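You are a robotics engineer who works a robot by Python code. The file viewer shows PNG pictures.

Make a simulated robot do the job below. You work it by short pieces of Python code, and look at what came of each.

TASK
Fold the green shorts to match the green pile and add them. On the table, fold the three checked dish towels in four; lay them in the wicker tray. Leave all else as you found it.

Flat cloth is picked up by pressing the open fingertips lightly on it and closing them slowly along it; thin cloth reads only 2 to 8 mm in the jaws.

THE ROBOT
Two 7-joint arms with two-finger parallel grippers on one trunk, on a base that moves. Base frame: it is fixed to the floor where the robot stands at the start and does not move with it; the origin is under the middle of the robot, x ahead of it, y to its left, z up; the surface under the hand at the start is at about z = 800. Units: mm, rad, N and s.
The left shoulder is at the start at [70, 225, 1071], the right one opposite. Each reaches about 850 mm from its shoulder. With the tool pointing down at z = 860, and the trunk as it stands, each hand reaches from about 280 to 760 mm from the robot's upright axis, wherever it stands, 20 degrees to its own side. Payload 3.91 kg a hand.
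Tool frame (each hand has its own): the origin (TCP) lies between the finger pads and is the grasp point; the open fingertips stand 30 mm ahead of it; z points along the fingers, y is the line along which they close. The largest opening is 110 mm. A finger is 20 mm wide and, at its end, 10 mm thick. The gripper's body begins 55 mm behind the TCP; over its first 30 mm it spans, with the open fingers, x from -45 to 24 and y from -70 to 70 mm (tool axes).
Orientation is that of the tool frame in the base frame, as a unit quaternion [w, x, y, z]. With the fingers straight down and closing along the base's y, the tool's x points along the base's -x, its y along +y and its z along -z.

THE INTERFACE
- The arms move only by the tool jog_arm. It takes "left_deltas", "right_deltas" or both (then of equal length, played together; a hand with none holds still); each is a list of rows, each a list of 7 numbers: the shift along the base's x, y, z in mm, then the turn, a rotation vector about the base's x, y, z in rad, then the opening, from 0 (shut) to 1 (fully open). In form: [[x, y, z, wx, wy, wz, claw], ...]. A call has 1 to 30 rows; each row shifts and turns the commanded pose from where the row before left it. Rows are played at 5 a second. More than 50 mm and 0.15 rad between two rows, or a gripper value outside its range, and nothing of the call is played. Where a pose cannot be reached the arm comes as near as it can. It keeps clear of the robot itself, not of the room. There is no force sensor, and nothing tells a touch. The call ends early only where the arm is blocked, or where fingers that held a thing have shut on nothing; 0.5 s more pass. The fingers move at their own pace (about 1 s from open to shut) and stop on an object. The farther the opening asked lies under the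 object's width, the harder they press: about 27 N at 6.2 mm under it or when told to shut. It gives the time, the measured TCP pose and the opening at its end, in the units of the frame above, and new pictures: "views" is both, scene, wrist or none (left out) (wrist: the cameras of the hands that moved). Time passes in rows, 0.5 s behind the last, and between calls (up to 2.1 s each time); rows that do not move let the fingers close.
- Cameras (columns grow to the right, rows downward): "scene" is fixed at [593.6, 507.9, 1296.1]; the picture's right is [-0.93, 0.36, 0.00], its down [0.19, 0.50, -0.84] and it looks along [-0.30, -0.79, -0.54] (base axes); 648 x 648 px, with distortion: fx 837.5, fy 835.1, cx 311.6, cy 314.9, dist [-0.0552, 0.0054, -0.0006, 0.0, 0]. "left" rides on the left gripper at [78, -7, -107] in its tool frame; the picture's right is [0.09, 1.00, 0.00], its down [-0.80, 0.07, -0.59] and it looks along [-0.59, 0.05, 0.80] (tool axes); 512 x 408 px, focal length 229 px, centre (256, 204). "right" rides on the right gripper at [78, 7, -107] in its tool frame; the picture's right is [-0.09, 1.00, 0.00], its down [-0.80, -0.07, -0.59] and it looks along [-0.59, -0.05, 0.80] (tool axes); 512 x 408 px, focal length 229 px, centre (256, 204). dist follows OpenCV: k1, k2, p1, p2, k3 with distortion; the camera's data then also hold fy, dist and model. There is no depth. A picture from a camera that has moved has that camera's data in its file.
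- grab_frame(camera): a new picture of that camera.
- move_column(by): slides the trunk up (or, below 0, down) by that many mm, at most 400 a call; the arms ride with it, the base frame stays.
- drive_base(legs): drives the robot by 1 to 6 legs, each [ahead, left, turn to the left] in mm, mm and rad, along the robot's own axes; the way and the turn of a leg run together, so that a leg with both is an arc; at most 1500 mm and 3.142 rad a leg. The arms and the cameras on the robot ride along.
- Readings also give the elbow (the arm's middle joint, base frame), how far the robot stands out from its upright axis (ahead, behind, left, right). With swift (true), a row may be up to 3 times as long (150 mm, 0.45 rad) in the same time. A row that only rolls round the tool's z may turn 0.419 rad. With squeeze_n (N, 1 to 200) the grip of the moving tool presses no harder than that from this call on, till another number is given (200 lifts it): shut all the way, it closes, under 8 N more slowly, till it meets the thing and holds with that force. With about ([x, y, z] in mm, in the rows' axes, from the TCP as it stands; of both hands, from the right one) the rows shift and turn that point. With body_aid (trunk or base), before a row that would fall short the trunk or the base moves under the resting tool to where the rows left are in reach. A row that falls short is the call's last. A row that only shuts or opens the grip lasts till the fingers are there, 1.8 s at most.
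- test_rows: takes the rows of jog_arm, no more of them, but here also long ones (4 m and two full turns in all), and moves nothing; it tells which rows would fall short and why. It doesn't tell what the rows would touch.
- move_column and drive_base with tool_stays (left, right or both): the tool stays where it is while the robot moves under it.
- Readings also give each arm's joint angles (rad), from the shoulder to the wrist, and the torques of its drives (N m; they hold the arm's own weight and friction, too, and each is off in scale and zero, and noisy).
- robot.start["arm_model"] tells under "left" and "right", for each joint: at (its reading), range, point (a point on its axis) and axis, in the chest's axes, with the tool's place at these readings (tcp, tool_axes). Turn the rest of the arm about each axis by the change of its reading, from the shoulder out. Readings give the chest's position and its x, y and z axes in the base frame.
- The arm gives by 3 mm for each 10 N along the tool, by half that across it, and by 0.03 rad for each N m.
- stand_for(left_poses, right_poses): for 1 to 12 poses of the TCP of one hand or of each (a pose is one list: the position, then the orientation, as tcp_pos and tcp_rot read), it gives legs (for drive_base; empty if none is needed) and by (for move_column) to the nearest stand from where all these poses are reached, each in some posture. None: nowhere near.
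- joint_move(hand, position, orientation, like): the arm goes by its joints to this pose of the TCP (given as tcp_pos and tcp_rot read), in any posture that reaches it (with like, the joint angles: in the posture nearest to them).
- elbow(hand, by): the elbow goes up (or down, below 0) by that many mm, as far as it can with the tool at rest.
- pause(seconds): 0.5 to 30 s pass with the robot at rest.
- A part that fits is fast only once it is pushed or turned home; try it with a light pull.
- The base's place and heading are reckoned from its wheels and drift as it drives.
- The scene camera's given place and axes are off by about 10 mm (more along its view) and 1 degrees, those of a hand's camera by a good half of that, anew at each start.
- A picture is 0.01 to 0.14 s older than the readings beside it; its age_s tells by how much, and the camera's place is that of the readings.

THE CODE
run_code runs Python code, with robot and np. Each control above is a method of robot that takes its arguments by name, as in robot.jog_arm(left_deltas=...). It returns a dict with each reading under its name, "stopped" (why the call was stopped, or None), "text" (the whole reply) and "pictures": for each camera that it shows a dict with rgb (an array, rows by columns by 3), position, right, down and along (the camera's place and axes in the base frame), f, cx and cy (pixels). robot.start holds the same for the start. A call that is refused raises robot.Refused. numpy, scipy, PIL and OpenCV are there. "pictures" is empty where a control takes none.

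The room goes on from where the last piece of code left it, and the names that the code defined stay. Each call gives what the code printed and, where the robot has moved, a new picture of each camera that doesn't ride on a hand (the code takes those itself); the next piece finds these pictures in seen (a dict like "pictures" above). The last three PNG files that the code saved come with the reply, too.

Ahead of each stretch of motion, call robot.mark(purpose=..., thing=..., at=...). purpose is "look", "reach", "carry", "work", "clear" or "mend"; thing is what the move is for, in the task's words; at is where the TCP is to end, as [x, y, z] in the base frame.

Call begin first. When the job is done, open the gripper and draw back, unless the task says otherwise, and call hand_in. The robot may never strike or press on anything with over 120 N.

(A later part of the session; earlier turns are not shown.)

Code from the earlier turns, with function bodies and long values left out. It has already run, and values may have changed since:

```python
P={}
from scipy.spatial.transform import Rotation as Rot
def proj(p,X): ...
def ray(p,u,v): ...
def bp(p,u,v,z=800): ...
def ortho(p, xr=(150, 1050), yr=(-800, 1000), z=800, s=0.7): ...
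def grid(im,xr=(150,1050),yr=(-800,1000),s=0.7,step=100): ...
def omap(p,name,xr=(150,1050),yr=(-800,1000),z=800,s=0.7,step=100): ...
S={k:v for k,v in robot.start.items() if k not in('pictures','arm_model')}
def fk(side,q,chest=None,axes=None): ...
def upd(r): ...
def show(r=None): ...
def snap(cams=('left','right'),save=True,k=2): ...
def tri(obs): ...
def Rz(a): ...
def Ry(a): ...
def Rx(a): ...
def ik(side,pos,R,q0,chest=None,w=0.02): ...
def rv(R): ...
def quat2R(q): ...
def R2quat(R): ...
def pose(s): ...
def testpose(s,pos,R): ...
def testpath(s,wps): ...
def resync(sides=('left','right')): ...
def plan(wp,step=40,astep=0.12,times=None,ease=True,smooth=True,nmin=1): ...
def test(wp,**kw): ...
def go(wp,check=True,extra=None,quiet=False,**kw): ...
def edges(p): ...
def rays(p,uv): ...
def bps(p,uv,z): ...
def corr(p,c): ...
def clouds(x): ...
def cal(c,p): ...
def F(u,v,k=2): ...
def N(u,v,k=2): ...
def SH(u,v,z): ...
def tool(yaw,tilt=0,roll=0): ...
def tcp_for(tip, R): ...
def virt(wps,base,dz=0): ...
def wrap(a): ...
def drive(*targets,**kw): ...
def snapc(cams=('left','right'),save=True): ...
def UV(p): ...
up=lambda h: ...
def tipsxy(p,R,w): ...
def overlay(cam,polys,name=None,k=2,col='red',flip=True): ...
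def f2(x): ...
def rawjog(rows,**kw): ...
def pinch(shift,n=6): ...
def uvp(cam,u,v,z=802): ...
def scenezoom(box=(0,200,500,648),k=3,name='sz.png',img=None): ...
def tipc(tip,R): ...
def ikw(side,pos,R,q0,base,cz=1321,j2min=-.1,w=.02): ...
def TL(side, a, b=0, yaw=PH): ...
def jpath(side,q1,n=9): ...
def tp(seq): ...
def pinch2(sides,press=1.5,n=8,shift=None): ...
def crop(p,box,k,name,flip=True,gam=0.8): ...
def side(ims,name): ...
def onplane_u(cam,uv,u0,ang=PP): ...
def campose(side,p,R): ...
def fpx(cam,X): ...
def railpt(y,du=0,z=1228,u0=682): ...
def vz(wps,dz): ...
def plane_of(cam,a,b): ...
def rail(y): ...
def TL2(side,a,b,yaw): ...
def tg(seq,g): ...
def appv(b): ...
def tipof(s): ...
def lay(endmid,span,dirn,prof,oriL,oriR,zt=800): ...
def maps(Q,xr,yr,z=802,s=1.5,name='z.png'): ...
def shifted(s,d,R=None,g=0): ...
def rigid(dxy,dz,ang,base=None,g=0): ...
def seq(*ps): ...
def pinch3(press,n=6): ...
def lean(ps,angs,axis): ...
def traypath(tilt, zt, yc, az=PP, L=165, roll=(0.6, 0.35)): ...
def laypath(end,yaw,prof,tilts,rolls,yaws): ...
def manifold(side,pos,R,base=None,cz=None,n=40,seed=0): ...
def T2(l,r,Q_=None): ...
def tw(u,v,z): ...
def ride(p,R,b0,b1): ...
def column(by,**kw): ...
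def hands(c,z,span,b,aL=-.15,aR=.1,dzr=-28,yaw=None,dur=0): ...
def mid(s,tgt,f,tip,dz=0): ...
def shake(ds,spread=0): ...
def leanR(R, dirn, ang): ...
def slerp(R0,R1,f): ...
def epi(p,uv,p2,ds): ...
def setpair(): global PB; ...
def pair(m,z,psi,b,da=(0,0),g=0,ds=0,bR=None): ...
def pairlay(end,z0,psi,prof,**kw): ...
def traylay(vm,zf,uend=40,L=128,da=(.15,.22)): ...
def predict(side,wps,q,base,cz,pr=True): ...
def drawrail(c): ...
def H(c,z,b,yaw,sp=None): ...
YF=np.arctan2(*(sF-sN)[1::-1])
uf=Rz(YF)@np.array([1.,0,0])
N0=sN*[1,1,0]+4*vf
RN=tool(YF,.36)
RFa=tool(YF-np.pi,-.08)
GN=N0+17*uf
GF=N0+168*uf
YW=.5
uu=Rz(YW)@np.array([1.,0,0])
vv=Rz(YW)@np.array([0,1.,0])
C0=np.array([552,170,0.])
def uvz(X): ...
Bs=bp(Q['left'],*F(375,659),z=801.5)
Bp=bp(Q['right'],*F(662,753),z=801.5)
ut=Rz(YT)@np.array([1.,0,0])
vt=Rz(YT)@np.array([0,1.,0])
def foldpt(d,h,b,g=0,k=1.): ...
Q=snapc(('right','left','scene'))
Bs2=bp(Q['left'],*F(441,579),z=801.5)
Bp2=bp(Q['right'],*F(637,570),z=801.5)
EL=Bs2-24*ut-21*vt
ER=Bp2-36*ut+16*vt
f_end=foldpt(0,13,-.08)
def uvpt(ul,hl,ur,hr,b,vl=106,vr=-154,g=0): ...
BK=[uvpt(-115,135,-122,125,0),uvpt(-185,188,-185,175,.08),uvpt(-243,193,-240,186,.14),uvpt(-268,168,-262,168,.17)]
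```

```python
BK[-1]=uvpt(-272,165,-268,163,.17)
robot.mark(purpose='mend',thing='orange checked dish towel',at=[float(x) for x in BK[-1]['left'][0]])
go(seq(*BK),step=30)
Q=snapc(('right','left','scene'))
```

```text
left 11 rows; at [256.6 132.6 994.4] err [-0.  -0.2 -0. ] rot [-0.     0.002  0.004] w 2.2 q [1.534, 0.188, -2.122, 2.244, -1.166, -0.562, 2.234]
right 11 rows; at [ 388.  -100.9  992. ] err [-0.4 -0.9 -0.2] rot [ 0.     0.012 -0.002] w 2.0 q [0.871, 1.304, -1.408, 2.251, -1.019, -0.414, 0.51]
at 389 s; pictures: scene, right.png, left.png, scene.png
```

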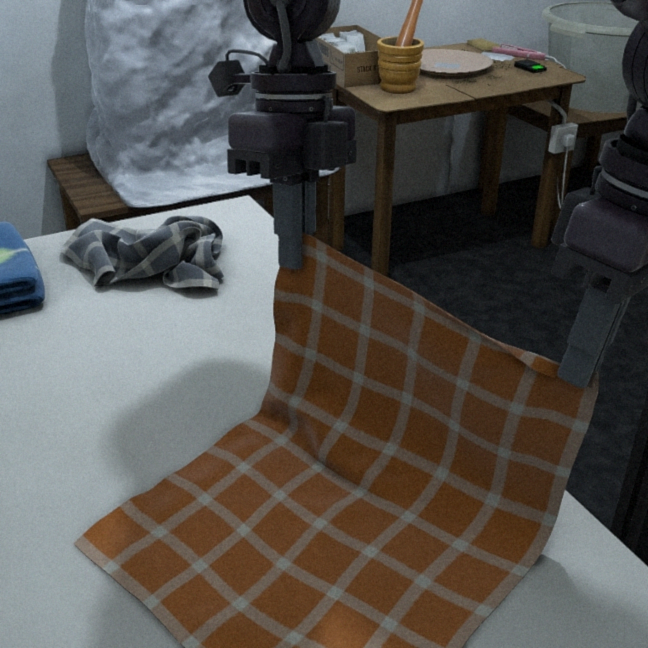

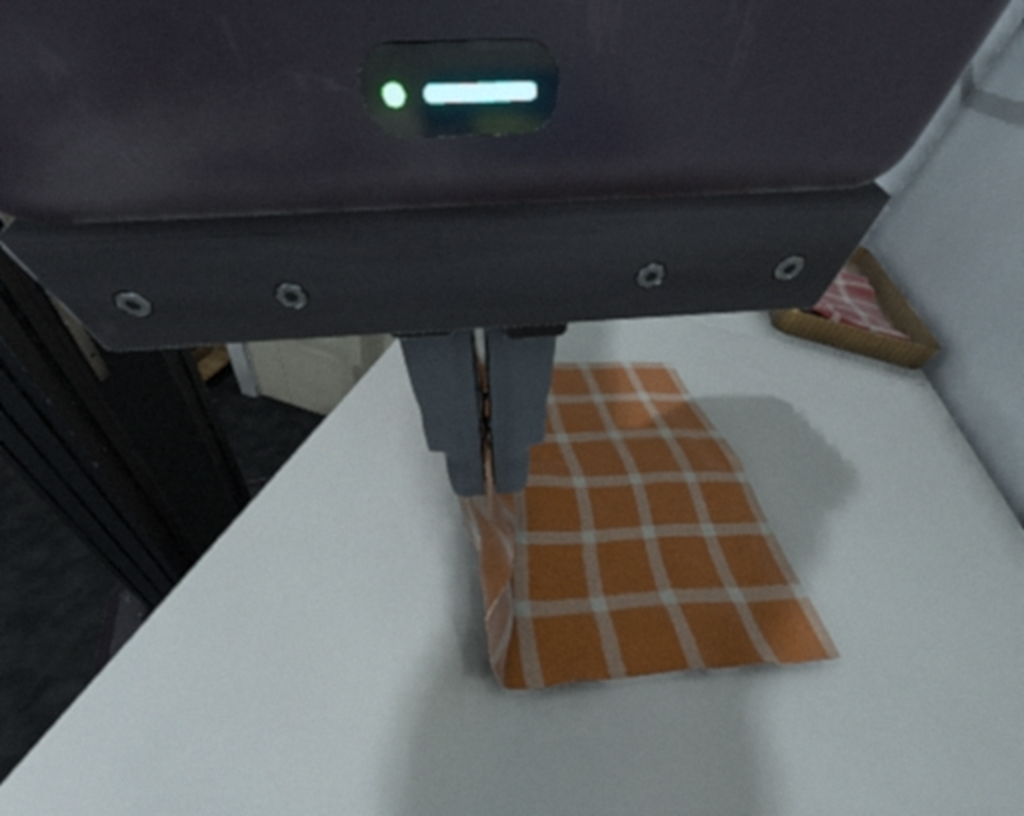

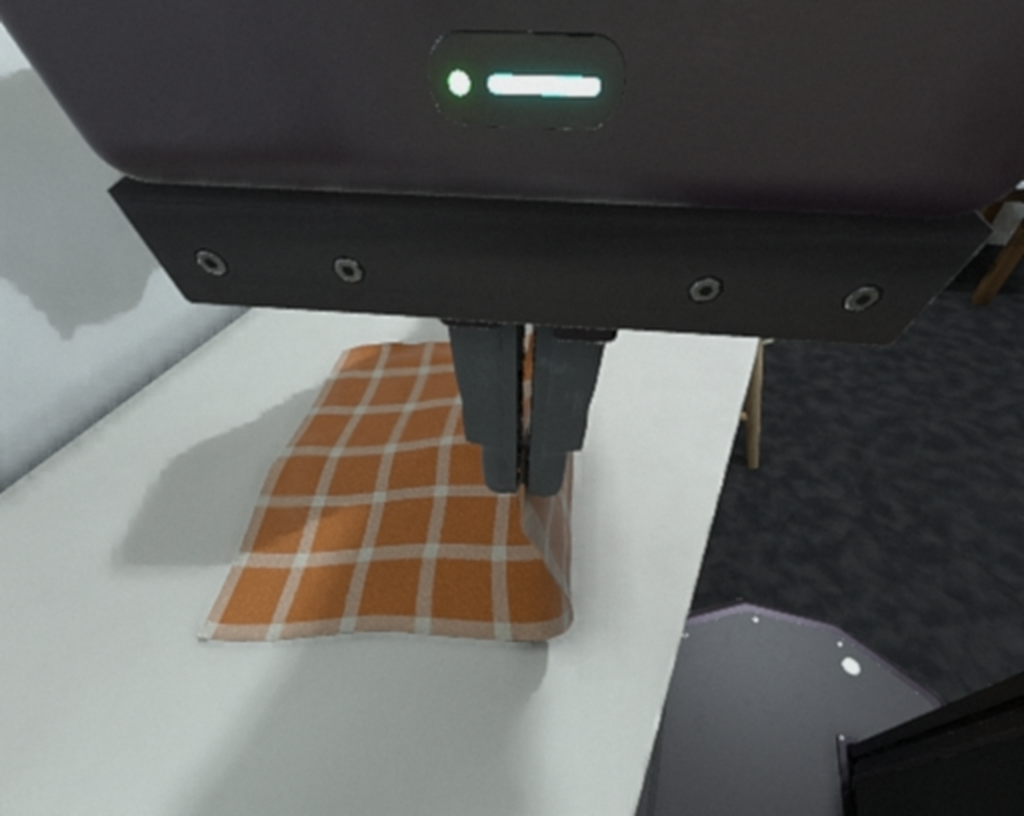

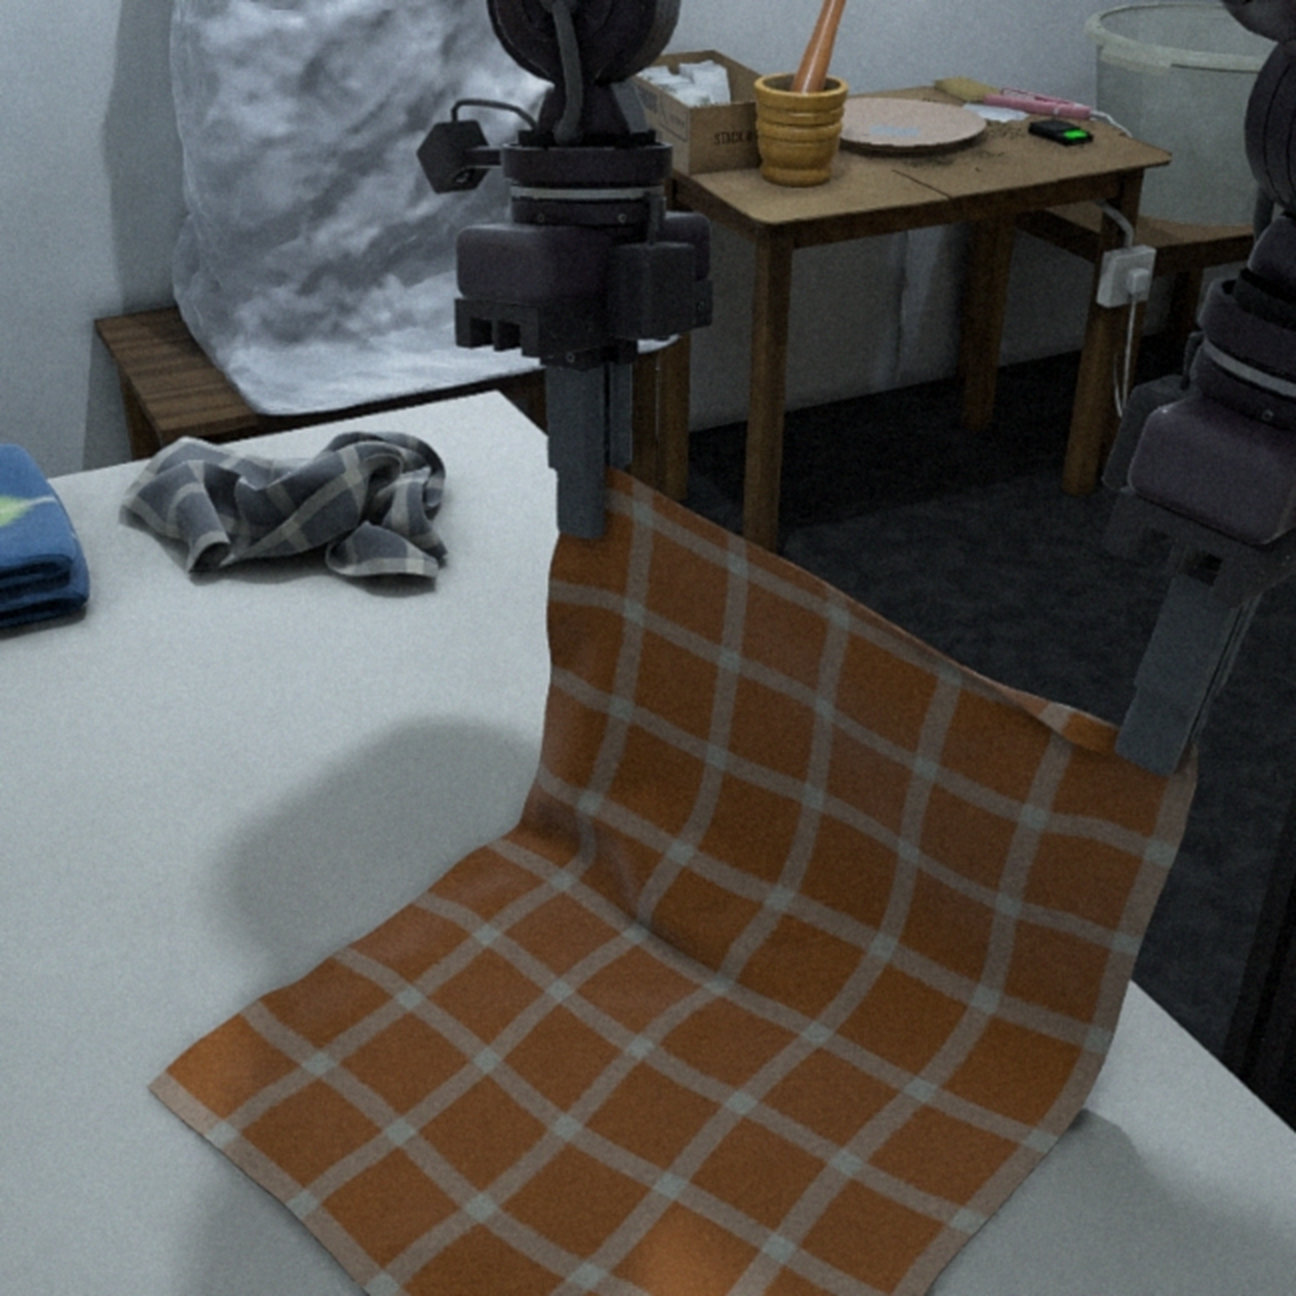

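```python
Bs3=bp(Q['left'],*F(197,640),z=801.5); Bp3=bp(Q['right'],*F(838,657),z=801.5); print(uvz(Bs3),uvz(Bp3))
FW=[uvpt(-215,160,-215,156,.1),uvpt(-135,125,-140,122,0,vl=104,vr=-155),uvpt(-80,62,-83,60,-.05,vl=103,vr=-156)]
robot.mark(purpose='work',thing='orange checked dish towel',at=[float(x) for x in f_end['left'][0]])
go(seq(*FW),step=25)
Q=snapc(('right','left','scene'))
```

```text
[-30. 126. 802.] [ -25. -175.  802.]
left 11 rows; at [431.9 226.  892.1] err [-0.4  0.6  0.3] rot [ 0.002 -0.001  0.001] w 2.2 q [1.4, 0.36, -2.155, 1.463, -0.824, -0.03, 1.356]
right 11 rows; at [556.7 -10.6 889.8] err [-0.7 -0.7  0.2] rot [ 0.001  0.001 -0.   ] w 2.0 q [1.045, 0.527, -1.484, 1.096, -1.196, -0.154, 0.253]
at 392 s; pictures: scene, right.png, left.png, scene.png
```

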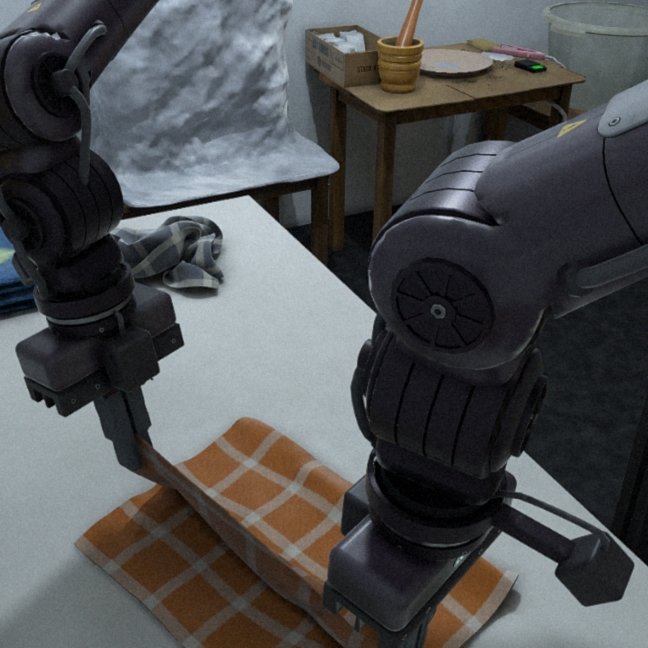

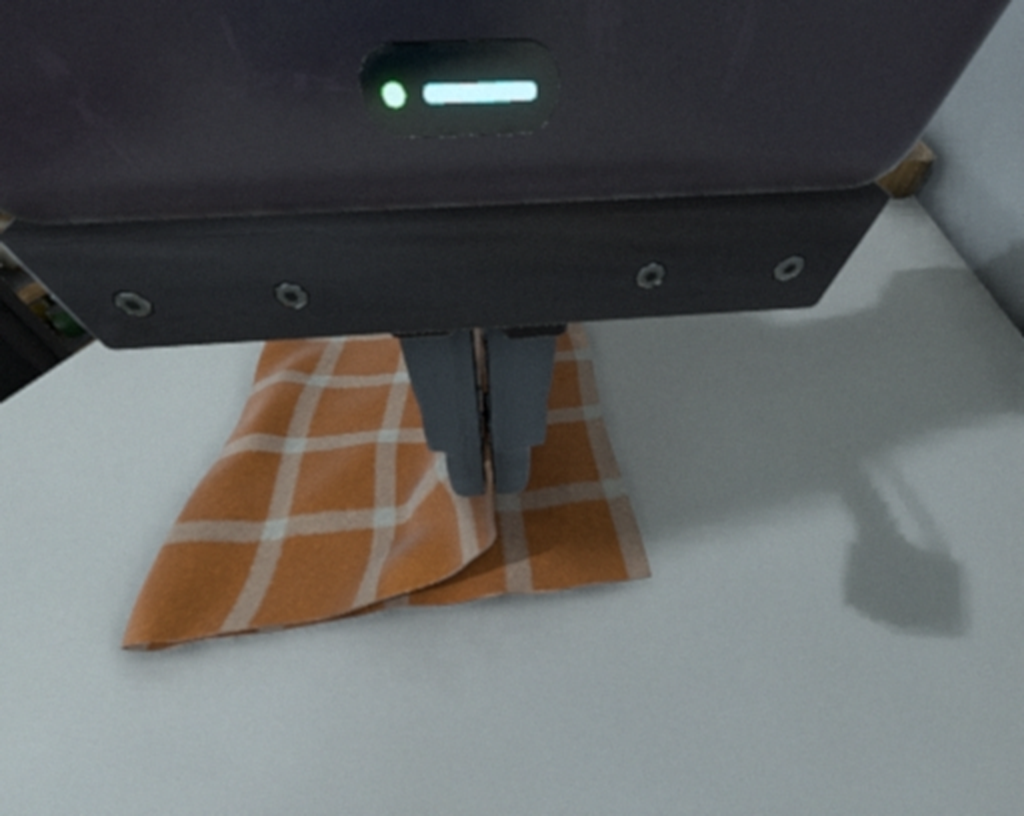

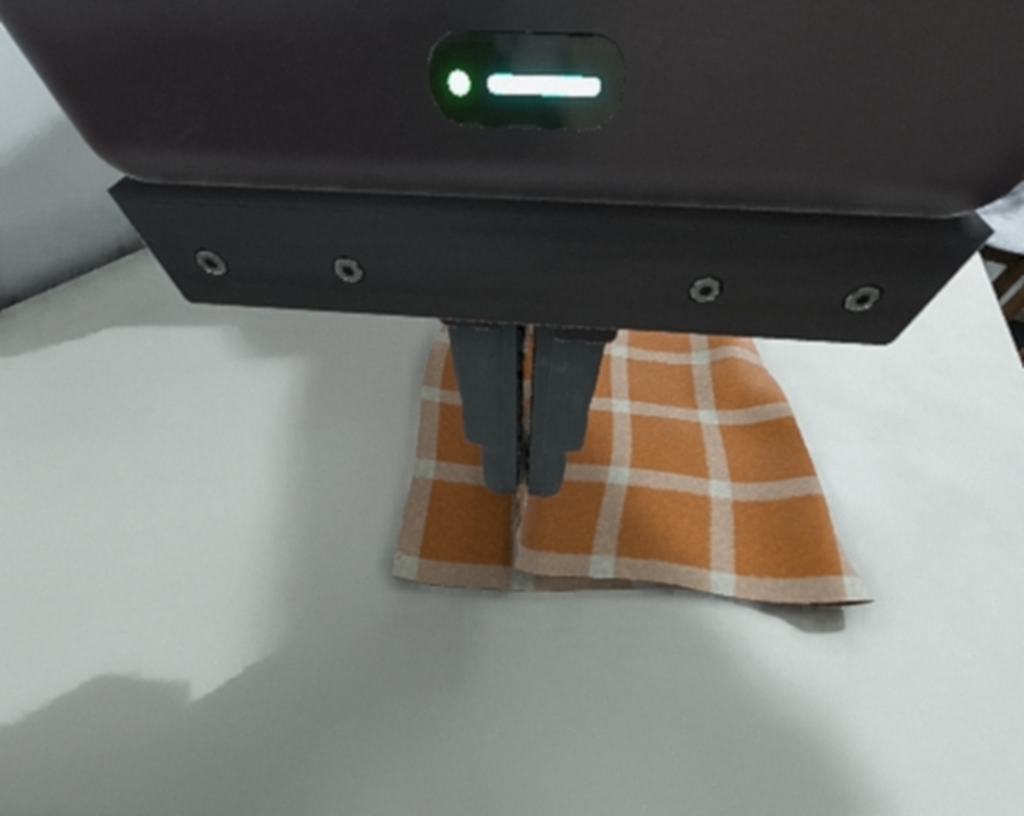

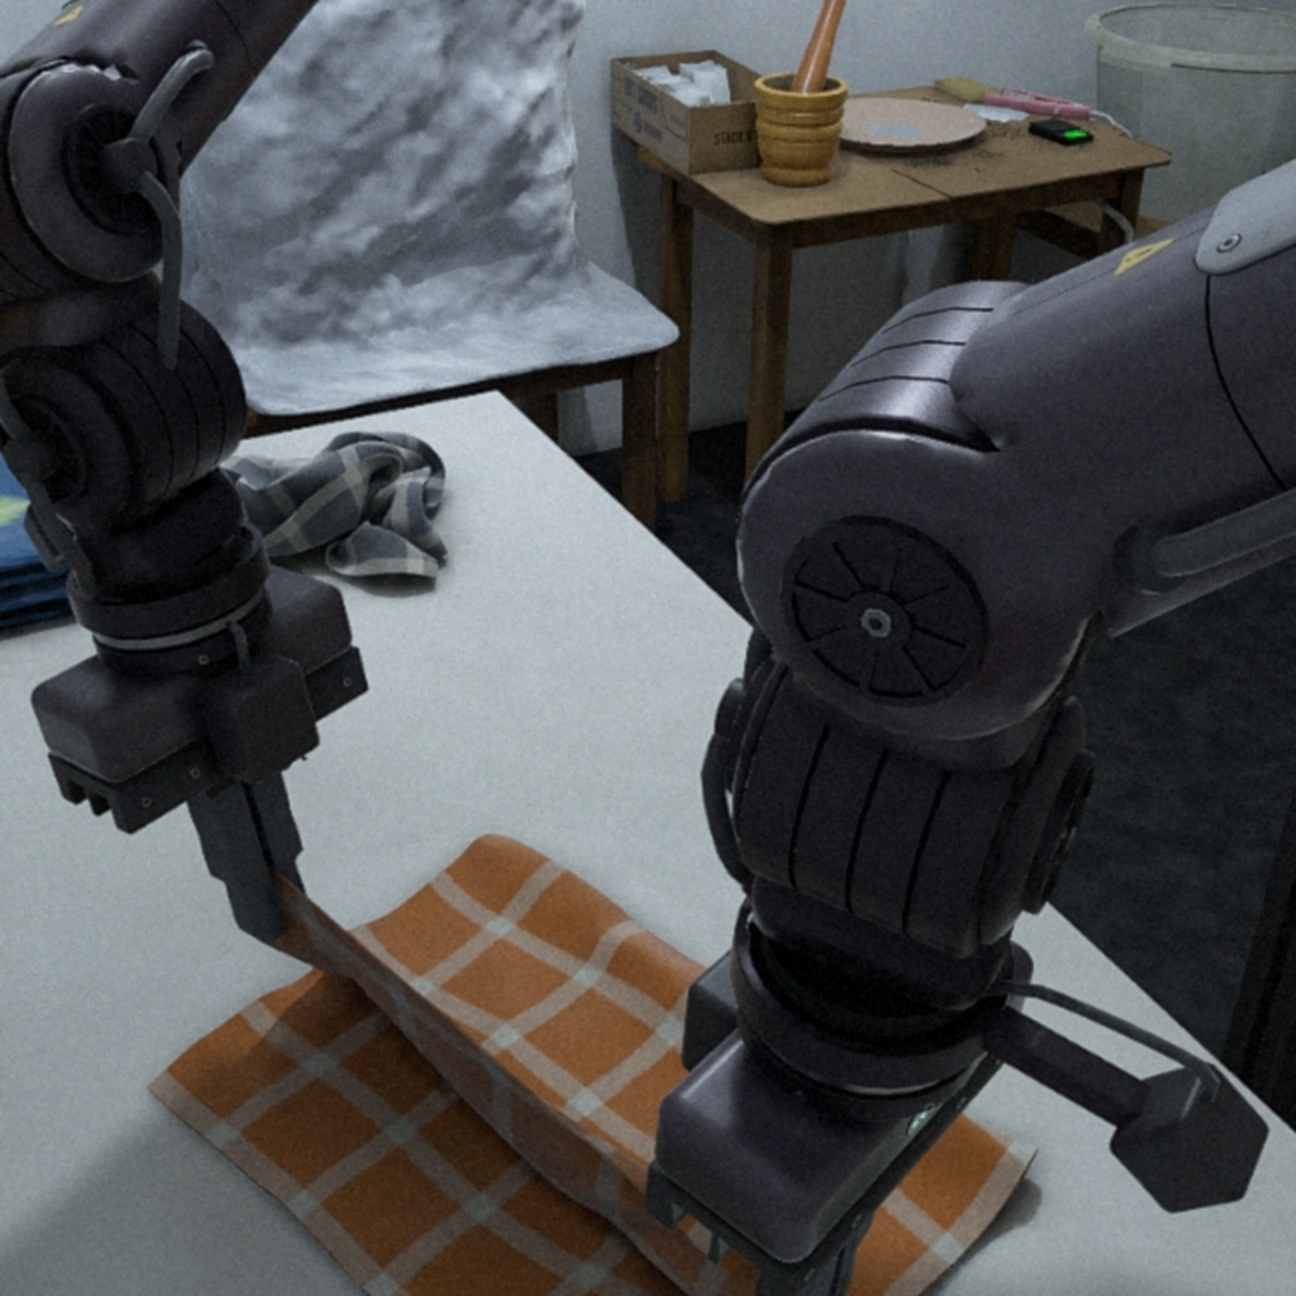

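```python
for n,px,z in [('L corner',(392,574),802),('L spine',(873,600),812),('L s6 c0',(722,583),808),('L s7 c0',(602,566),812),('L s6 c1',(719,488),806),('L s6 c2',(707,416),806),('L s7 c1',(619,475),812)]:
    print(n,uvz(bp(Q['left'],*F(*px),z=z)))
for n,px,z in [('R corner',(651,575),802),('R spine',(123,647),806),('R s6 edge',(238,626),808),('R s6 c5',(274,528),806),('R s6 c4',(295,444),806),('R s7 c5',(384,516),808)]:
    print(n,uvz(bp(Q['right'],*F(*px),z=z)))
```

```text
L corner [-31. 122. 802.]
L spine [-222.  113.  812.]
L s6 c0 [-165.  112.  808.]
L s7 c0 [-115.  113.  812.]
L s6 c1 [-174.   64.  806.]
L s6 c2 [-177.   17.  806.]
L s7 c1 [-125.   67.  812.]
R corner [ -23. -175.  802.]
R spine [-226. -180.  806.]
R s6 edge [-183. -178.  808.]
R s6 c5 [-182. -135.  806.]
R s6 c4 [-184.  -85.  806.]
R s7 c5 [-132. -137.  808.]
at 392 s; pictures: none, as the robot has not moved
```

```python
F3=[uvpt(-140,152,-140,140,0),uvpt(-205,170,-200,162,.08),uvpt(-198,135,-192,132,.08),uvpt(-152,96,-150,95,.02,vl=104,vr=-155),uvpt(-98,48,-99,48,-.05,vl=103,vr=-156)]
robot.mark(purpose='mend',thing='orange checked dish towel',at=[float(x) for x in f_end['left'][0]])
go(seq(*F3),step=25)
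Q=snapc(('right','left','scene'))
```

```text
left 15 rows; at [416.3 217.2 877.6] err [-0.2  0.4 -0.2] rot [0.002 0.004 0.001] w 2.2 q [1.36, 0.354, -2.155, 1.475, -0.812, -0.072, 1.367]
right 15 rows; at [542.3 -18.3 878. ] err [-1.1 -0.7  0.4] rot [0.005 0.003 0.005] w 2.0 q [1.007, 0.564, -1.48, 1.148, -1.169, -0.175, 0.253]
at 396 s; pictures: scene, right.png, left.png, scene.png
```

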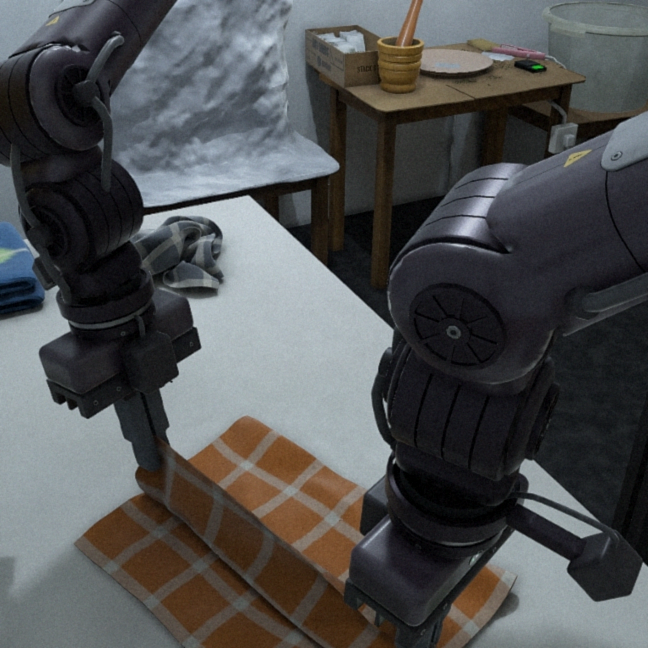

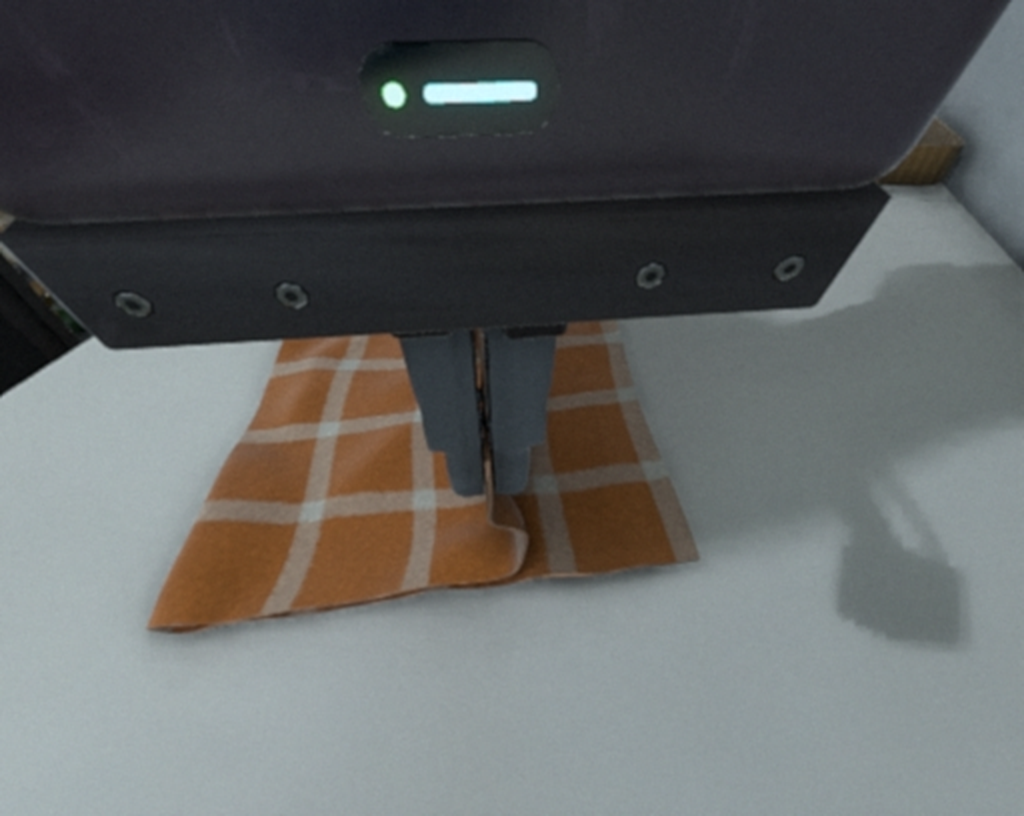

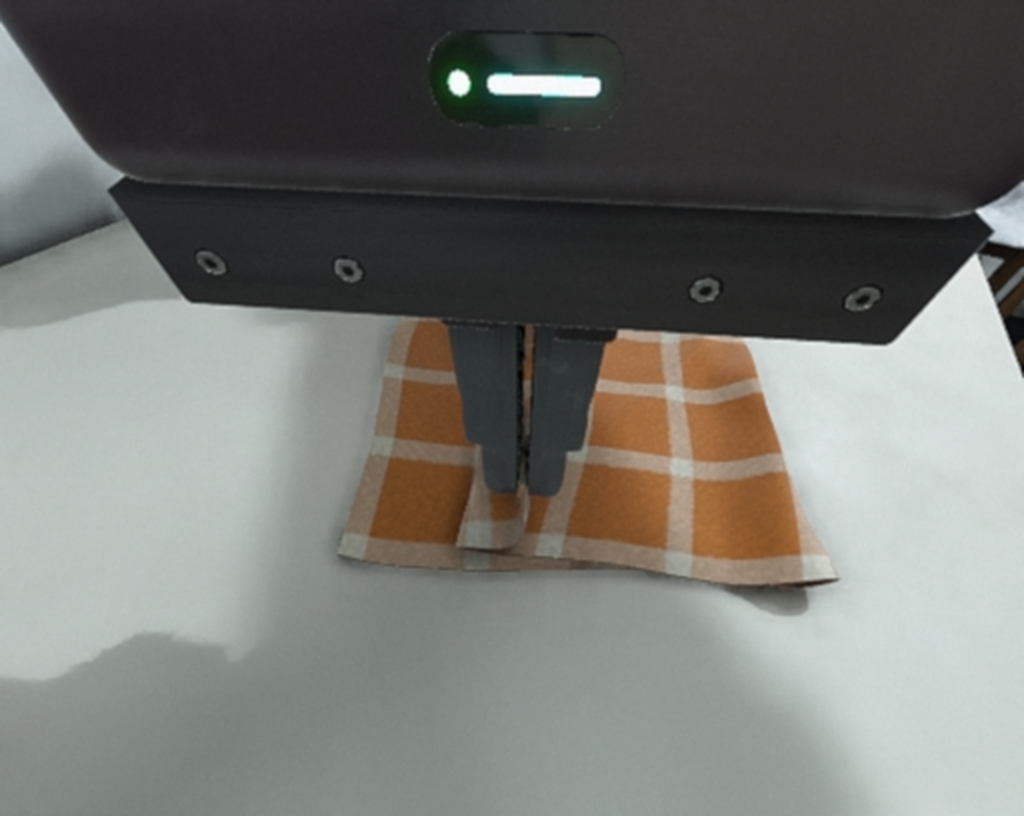

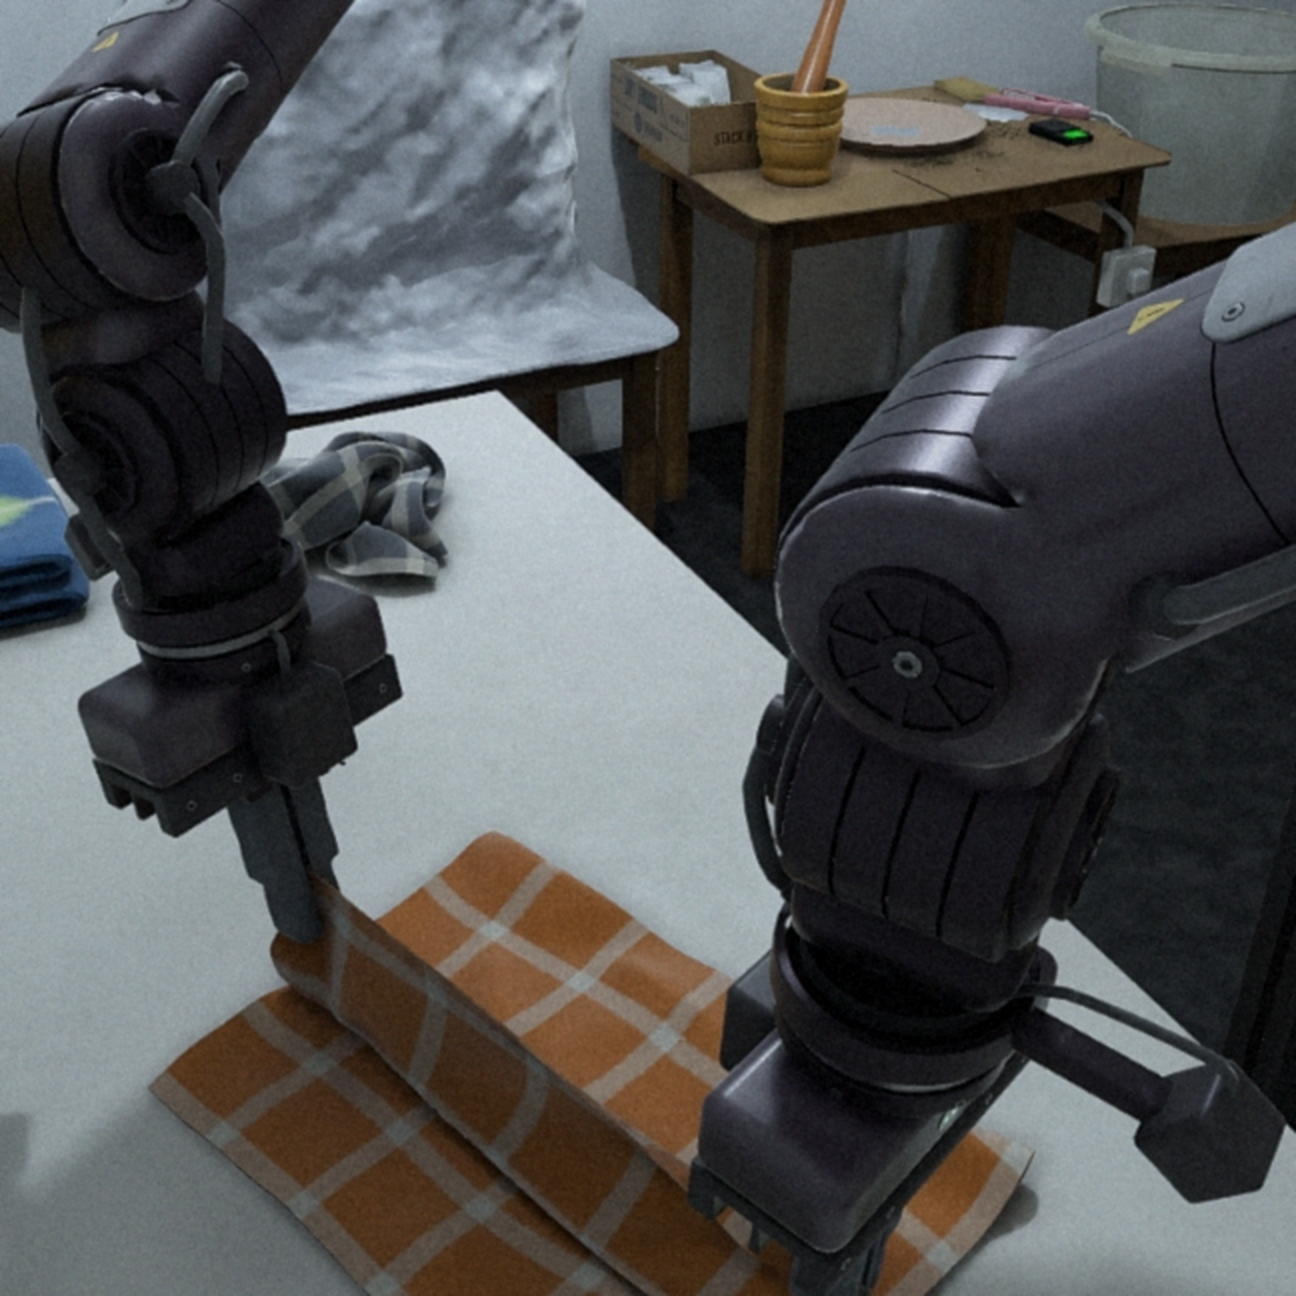

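```python
for n,px,z in [('L corner',(337,552),802),('L spine',(838,579),812),('L s6 c0',(679,563),808),('L s7 c0',(550,545),806),('L s6 c1',(681,466),806),('L s6 c2',(675,393),806)]:
    print(n,uvz(bp(Q['left'],*F(*px),z=z)))
for n,px,z in [('R corner',(697,559),802),('R spine',(149,628),806),('R s6 edge',(277,610),808),('R s6 c5',(312,510),806),('R s6 c4',(328,430),806),('R s7 c5',(423,501),806)]:
    print(n,uvz(bp(Q['right'],*F(*px),z=z)))
```

```text
L corner [-30. 122. 802.]
L spine [-220.  113.  812.]
L s6 c0 [-162.  113.  808.]
L s7 c0 [-112.  111.  806.]
L s6 c1 [-170.   65.  806.]
L s6 c2 [-174.   17.  806.]
R corner [ -24. -175.  802.]
R spine [-227. -179.  806.]
R s6 edge [-180. -178.  808.]
R s6 c5 [-178. -136.  806.]
R s6 c4 [-180.  -88.  806.]
R s7 c5 [-130. -137.  806.]
at 396 s; pictures: none, as the robot has not moved
```

```python
e0=uvpt(-66,28,-76,28,-.07,vl=100,vr=-158); e1=uvpt(-39,13,-56,13,-.08,vl=99,vr=-160)
print(test(seq(e0,e1),step=18))
robot.mark(purpose='work',thing='orange checked dish towel',at=[float(x) for x in e1['left'][0]])
go(seq(e0,e1),step=18)
Q=snapc(('right','left','scene'))
print(YF,N0,uf,GN,GF,np.round(RN,2),np.round(RFa,2))
```

```text
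5 rows: every row is in reach
left 5 rows; at [471.2 242.2 842.8] err [0.2 0.2 0. ] rot [ 0.    -0.003  0.002] w 2.2 q [1.285, 0.223, -2.189, 1.098, -0.77, 0.134, 1.225]
right 5 rows; at [583.6  -0.9 841.9] err [-0.2 -0.8 -0.7] rot [ 0.003 -0.004  0.005] w 2.0 q [1.037, 0.278, -1.548, 0.618, -1.136, -0.035, 0.058]
0.462268954969387 [377.031  83.01    0.   ] [0.895 0.446 0.   ] [392.247  90.591   0.   ] [527.398 157.934   0.   ] [[-0.84 -0.45  0.32]
 [-0.42  0.9   0.16]
 [-0.35  0.   -0.94]] [[ 0.89  0.45  0.07]
 [ 0.44 -0.9   0.04]
 [ 0.08  0.   -1.  ]]
at 398 s; pictures: scene, right.png, left.png, scene.png
```

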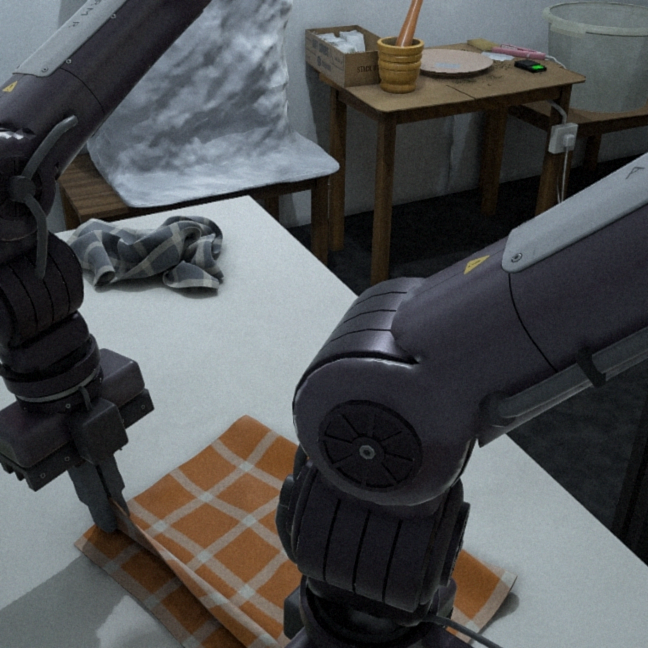

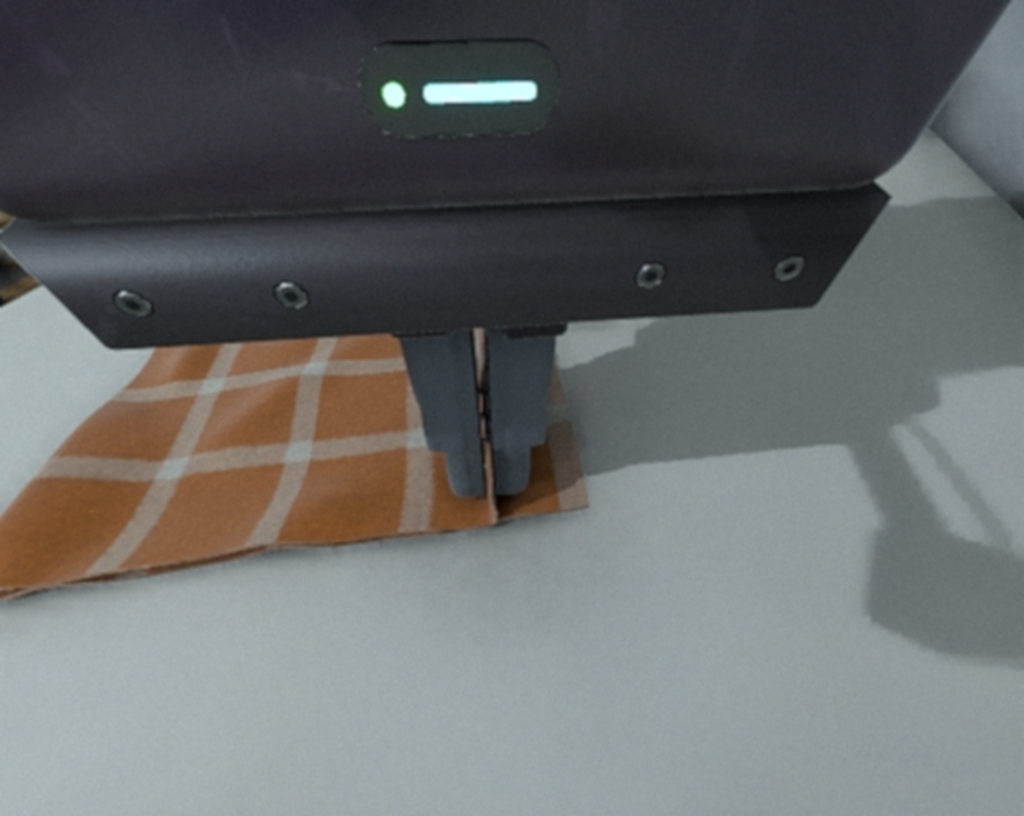

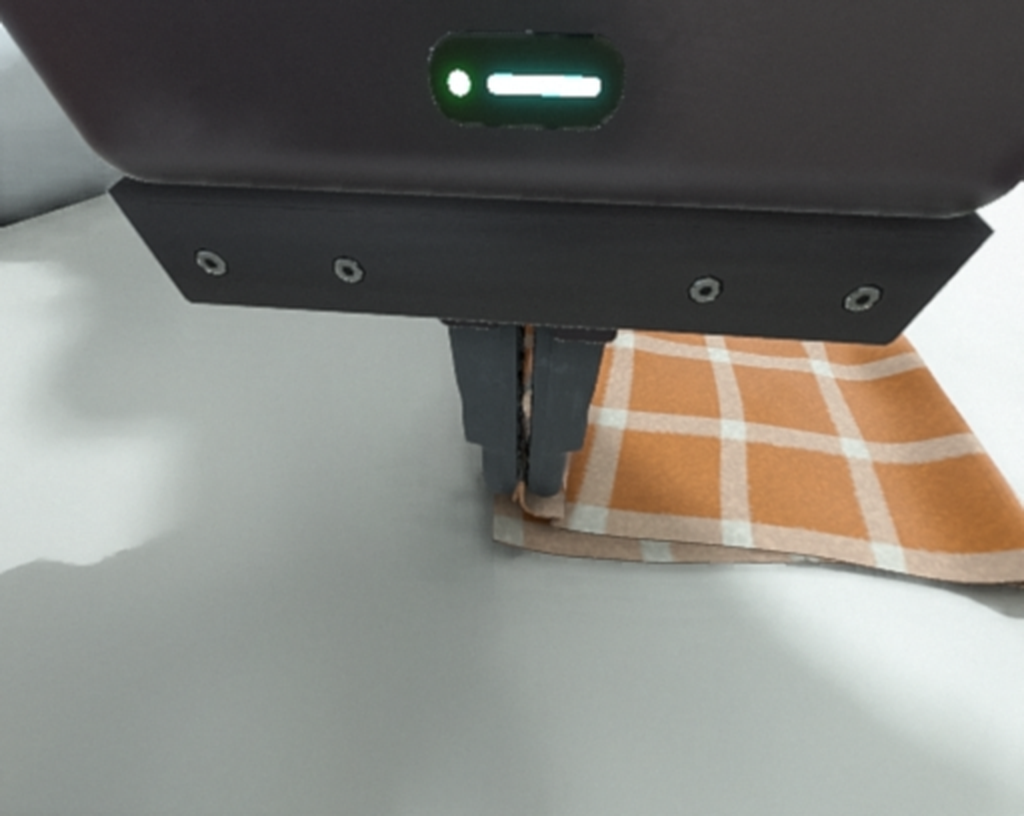

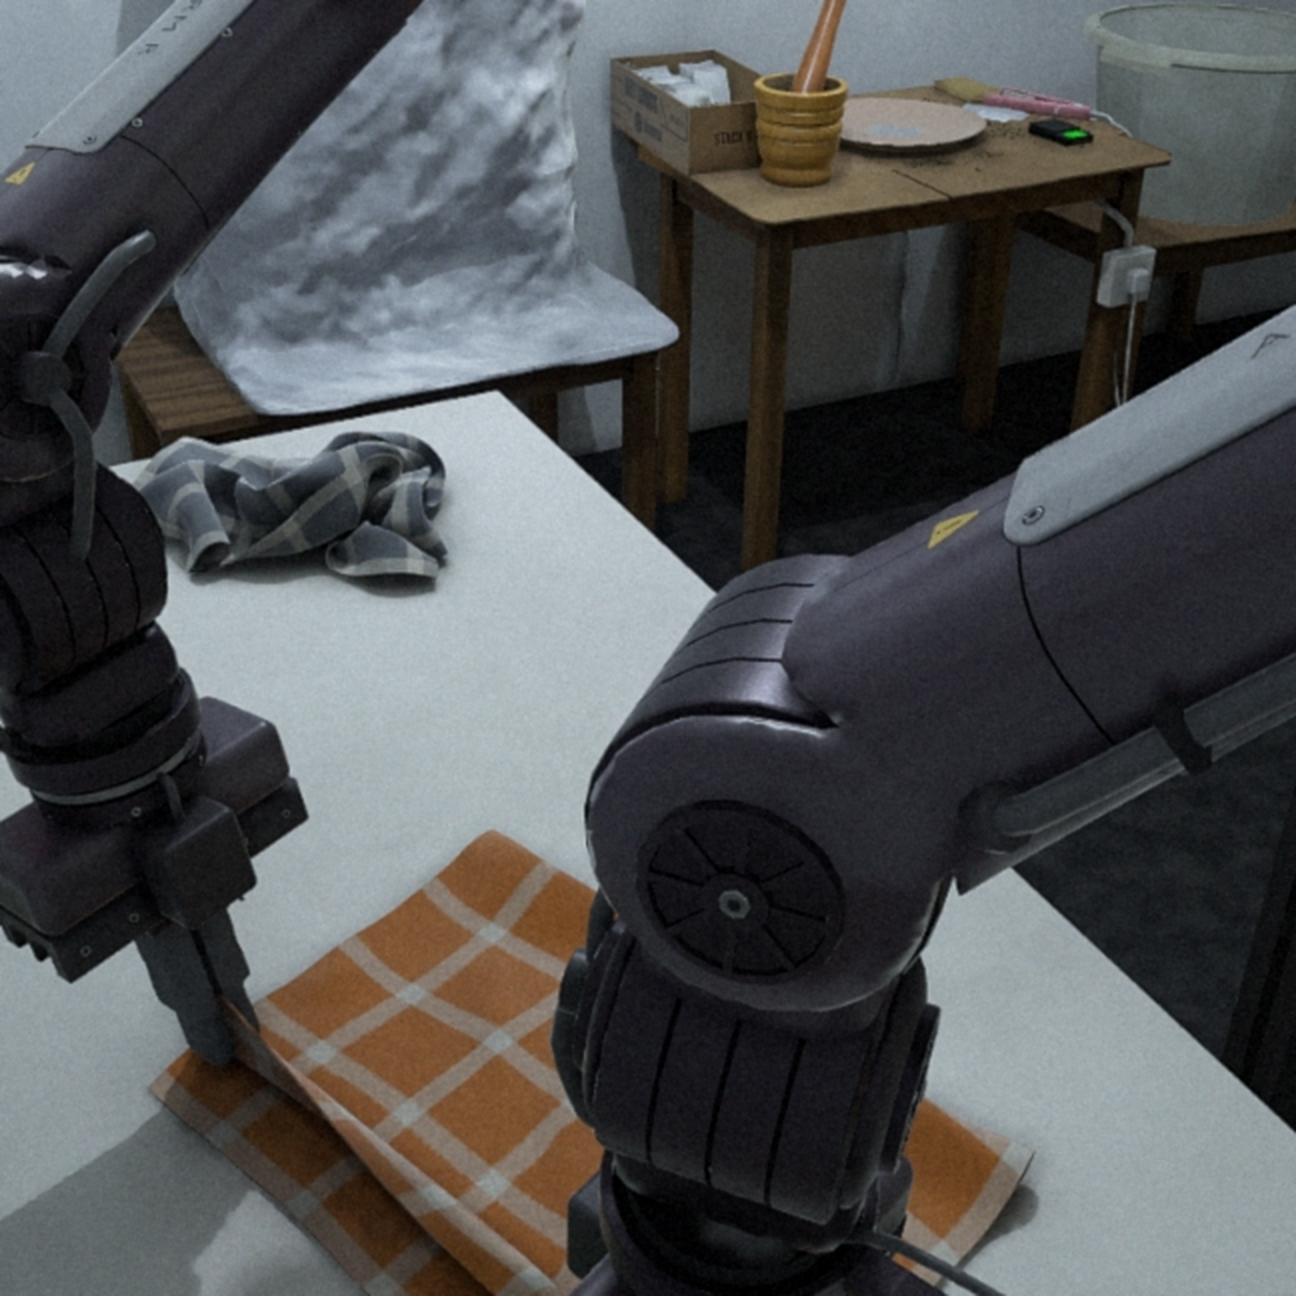

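```python
YF=.5; uf=uu.copy(); N0=C0-226*uu-29*vv; GN=N0+17*uf; GF=C0-39*uu-29*vv
RN=tool(YF,.36); RFa=tool(YF-np.pi,-.08)
def at(X,z): return np.array([X[0],X[1],z],float)
pN=tcp_for(at(GN,802.5),RN); pF=tcp_for(at(GF,802.5),RFa); print(pN,pF)
r0=uvpt(-26,12,-54,12,-.08,vl=100,vr=-160); r1=uvpt(-26,12,-54,12,-.08,vl=100,vr=-160,g=.3); r2=uvpt(-18,60,-44,65,-.05,vl=100,vr=-160,g=.34)
def slp(R0,R1,f): return Rot.from_rotvec(rv(R1@R0.T)*f).as_matrix()@R0
r3={'left':(at(C0-20*uu+70*vv,945),slp(r2['left'][1],RFa,.45),.45),'right':(at(C0-175*uu-135*vv,950),slp(r2['right'][1],RN,.55),.45)}
r4={'left':(at(pF,960),RFa,.55),'right':(at(pN,960),RN,.5)}
WP=seq(r0,r1,r2,r3,r4); TM=[1.5,3,2,7,7]
print(test(WP,times=TM,ease=False))
rows,poses=plan(WP,times=TM,ease=False); print([round(float(np.linalg.norm(a[0]-b[0]))) for a,b in zip(poses['left'],poses['right'])])
for s in ('left','right'): predict(s,WP[s],S[s+'_joint angles'],S['robot x, y, heading'],S['chest position'][2])
```

```text
[381.427  43.77  834.1  ] [538.321 129.482 833.203]
21 rows: every row is in reach
[269, 269, 269, 269, 269, 269, 268, 266, 263, 261, 260, 260, 259, 256, 249, 239, 226, 211, 197, 186, 179]
left [482. 249. 842.] [ 1.27  0.17 -2.2   0.97 -0.77  0.21  1.19] 0.0 [ 288.  372. 1293.]
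left [482. 249. 842.] [ 1.27  0.17 -2.2   0.97 -0.77  0.21  1.19] 0.0 [ 288.  372. 1293.]
left [488. 252. 890.] [ 1.38  0.25 -2.17  1.15 -0.83  0.16  1.23] 0.0 [ 289.  396. 1327.]
left [501. 222. 945.] [ 1.58  0.11 -2.31  1.25 -0.84  0.24  0.76] 0.0 [ 311.  362. 1384.]
left [538. 129. 960.] [ 1.57 -0.2  -2.33  1.03 -0.89  0.29  0.03] 0.0 [ 326.  269. 1380.]
right [586.   1. 842.] [ 1.05  0.19 -1.58  0.45 -1.14  0.03  0.01] 0.0 [ 402. -138. 1244.]
right [586.   1. 842.] [ 1.05  0.19 -1.59  0.45 -1.14  0.03  0.01] 0.0 [ 402. -138. 1244.]
right [594.   5. 895.] [ 1.11  0.35 -1.52  0.77 -1.21 -0.06  0.13] 0.0 [ 415. -184. 1266.]
right [463. -32. 950.] [ 0.85  0.96 -1.35  1.88 -1.02 -0.45  1.29] 0.0 [ 342. -359. 1273.]
right [381.  44. 960.] [ 0.62  0.7  -1.26  2.04 -1.19 -1.04  2.25] 0.0 [ 331. -303. 1200.]
at 398 s; pictures: scene
```

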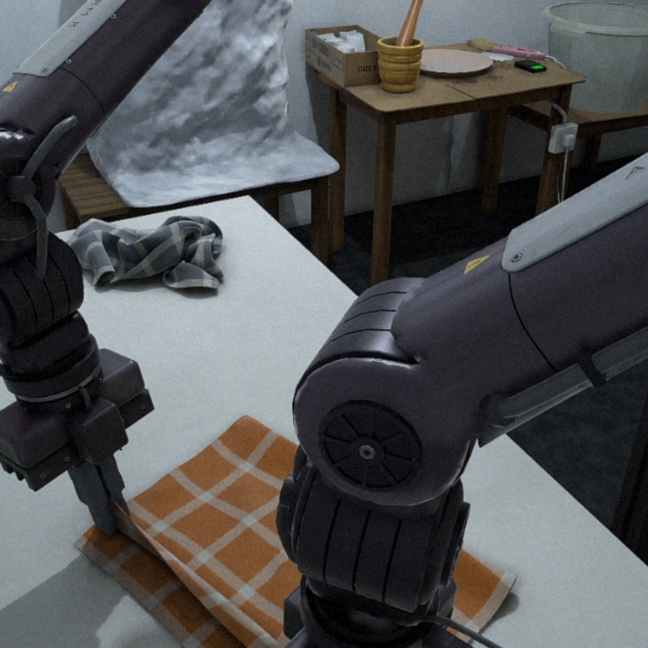

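```python
go(seq(r0),times=[1.5],ease=False,quiet=True) if False else None
robot.mark(purpose='reach',thing='orange checked dish towel',at=[float(x) for x in pF])
go(WP,times=TM,ease=False)
Q=snapc(('right','left','scene'))
```

```text
left 21 rows; at [538.4 129.9 959.5] err [ 0.1  0.4 -0.5] rot [-0.003  0.003 -0.003] w 60.2 q [1.532, -0.14, -2.201, 1.051, -0.99, 0.182, -0.052]
right 21 rows; at [380.6  42.8 960.2] err [-0.8 -1.   0.2] rot [ 0.006 -0.002  0.002] w 55.0 q [0.607, 0.703, -1.248, 2.072, -1.194, -1.063, 2.26]
at 404 s; pictures: scene, right.png, left.png, scene.png
```

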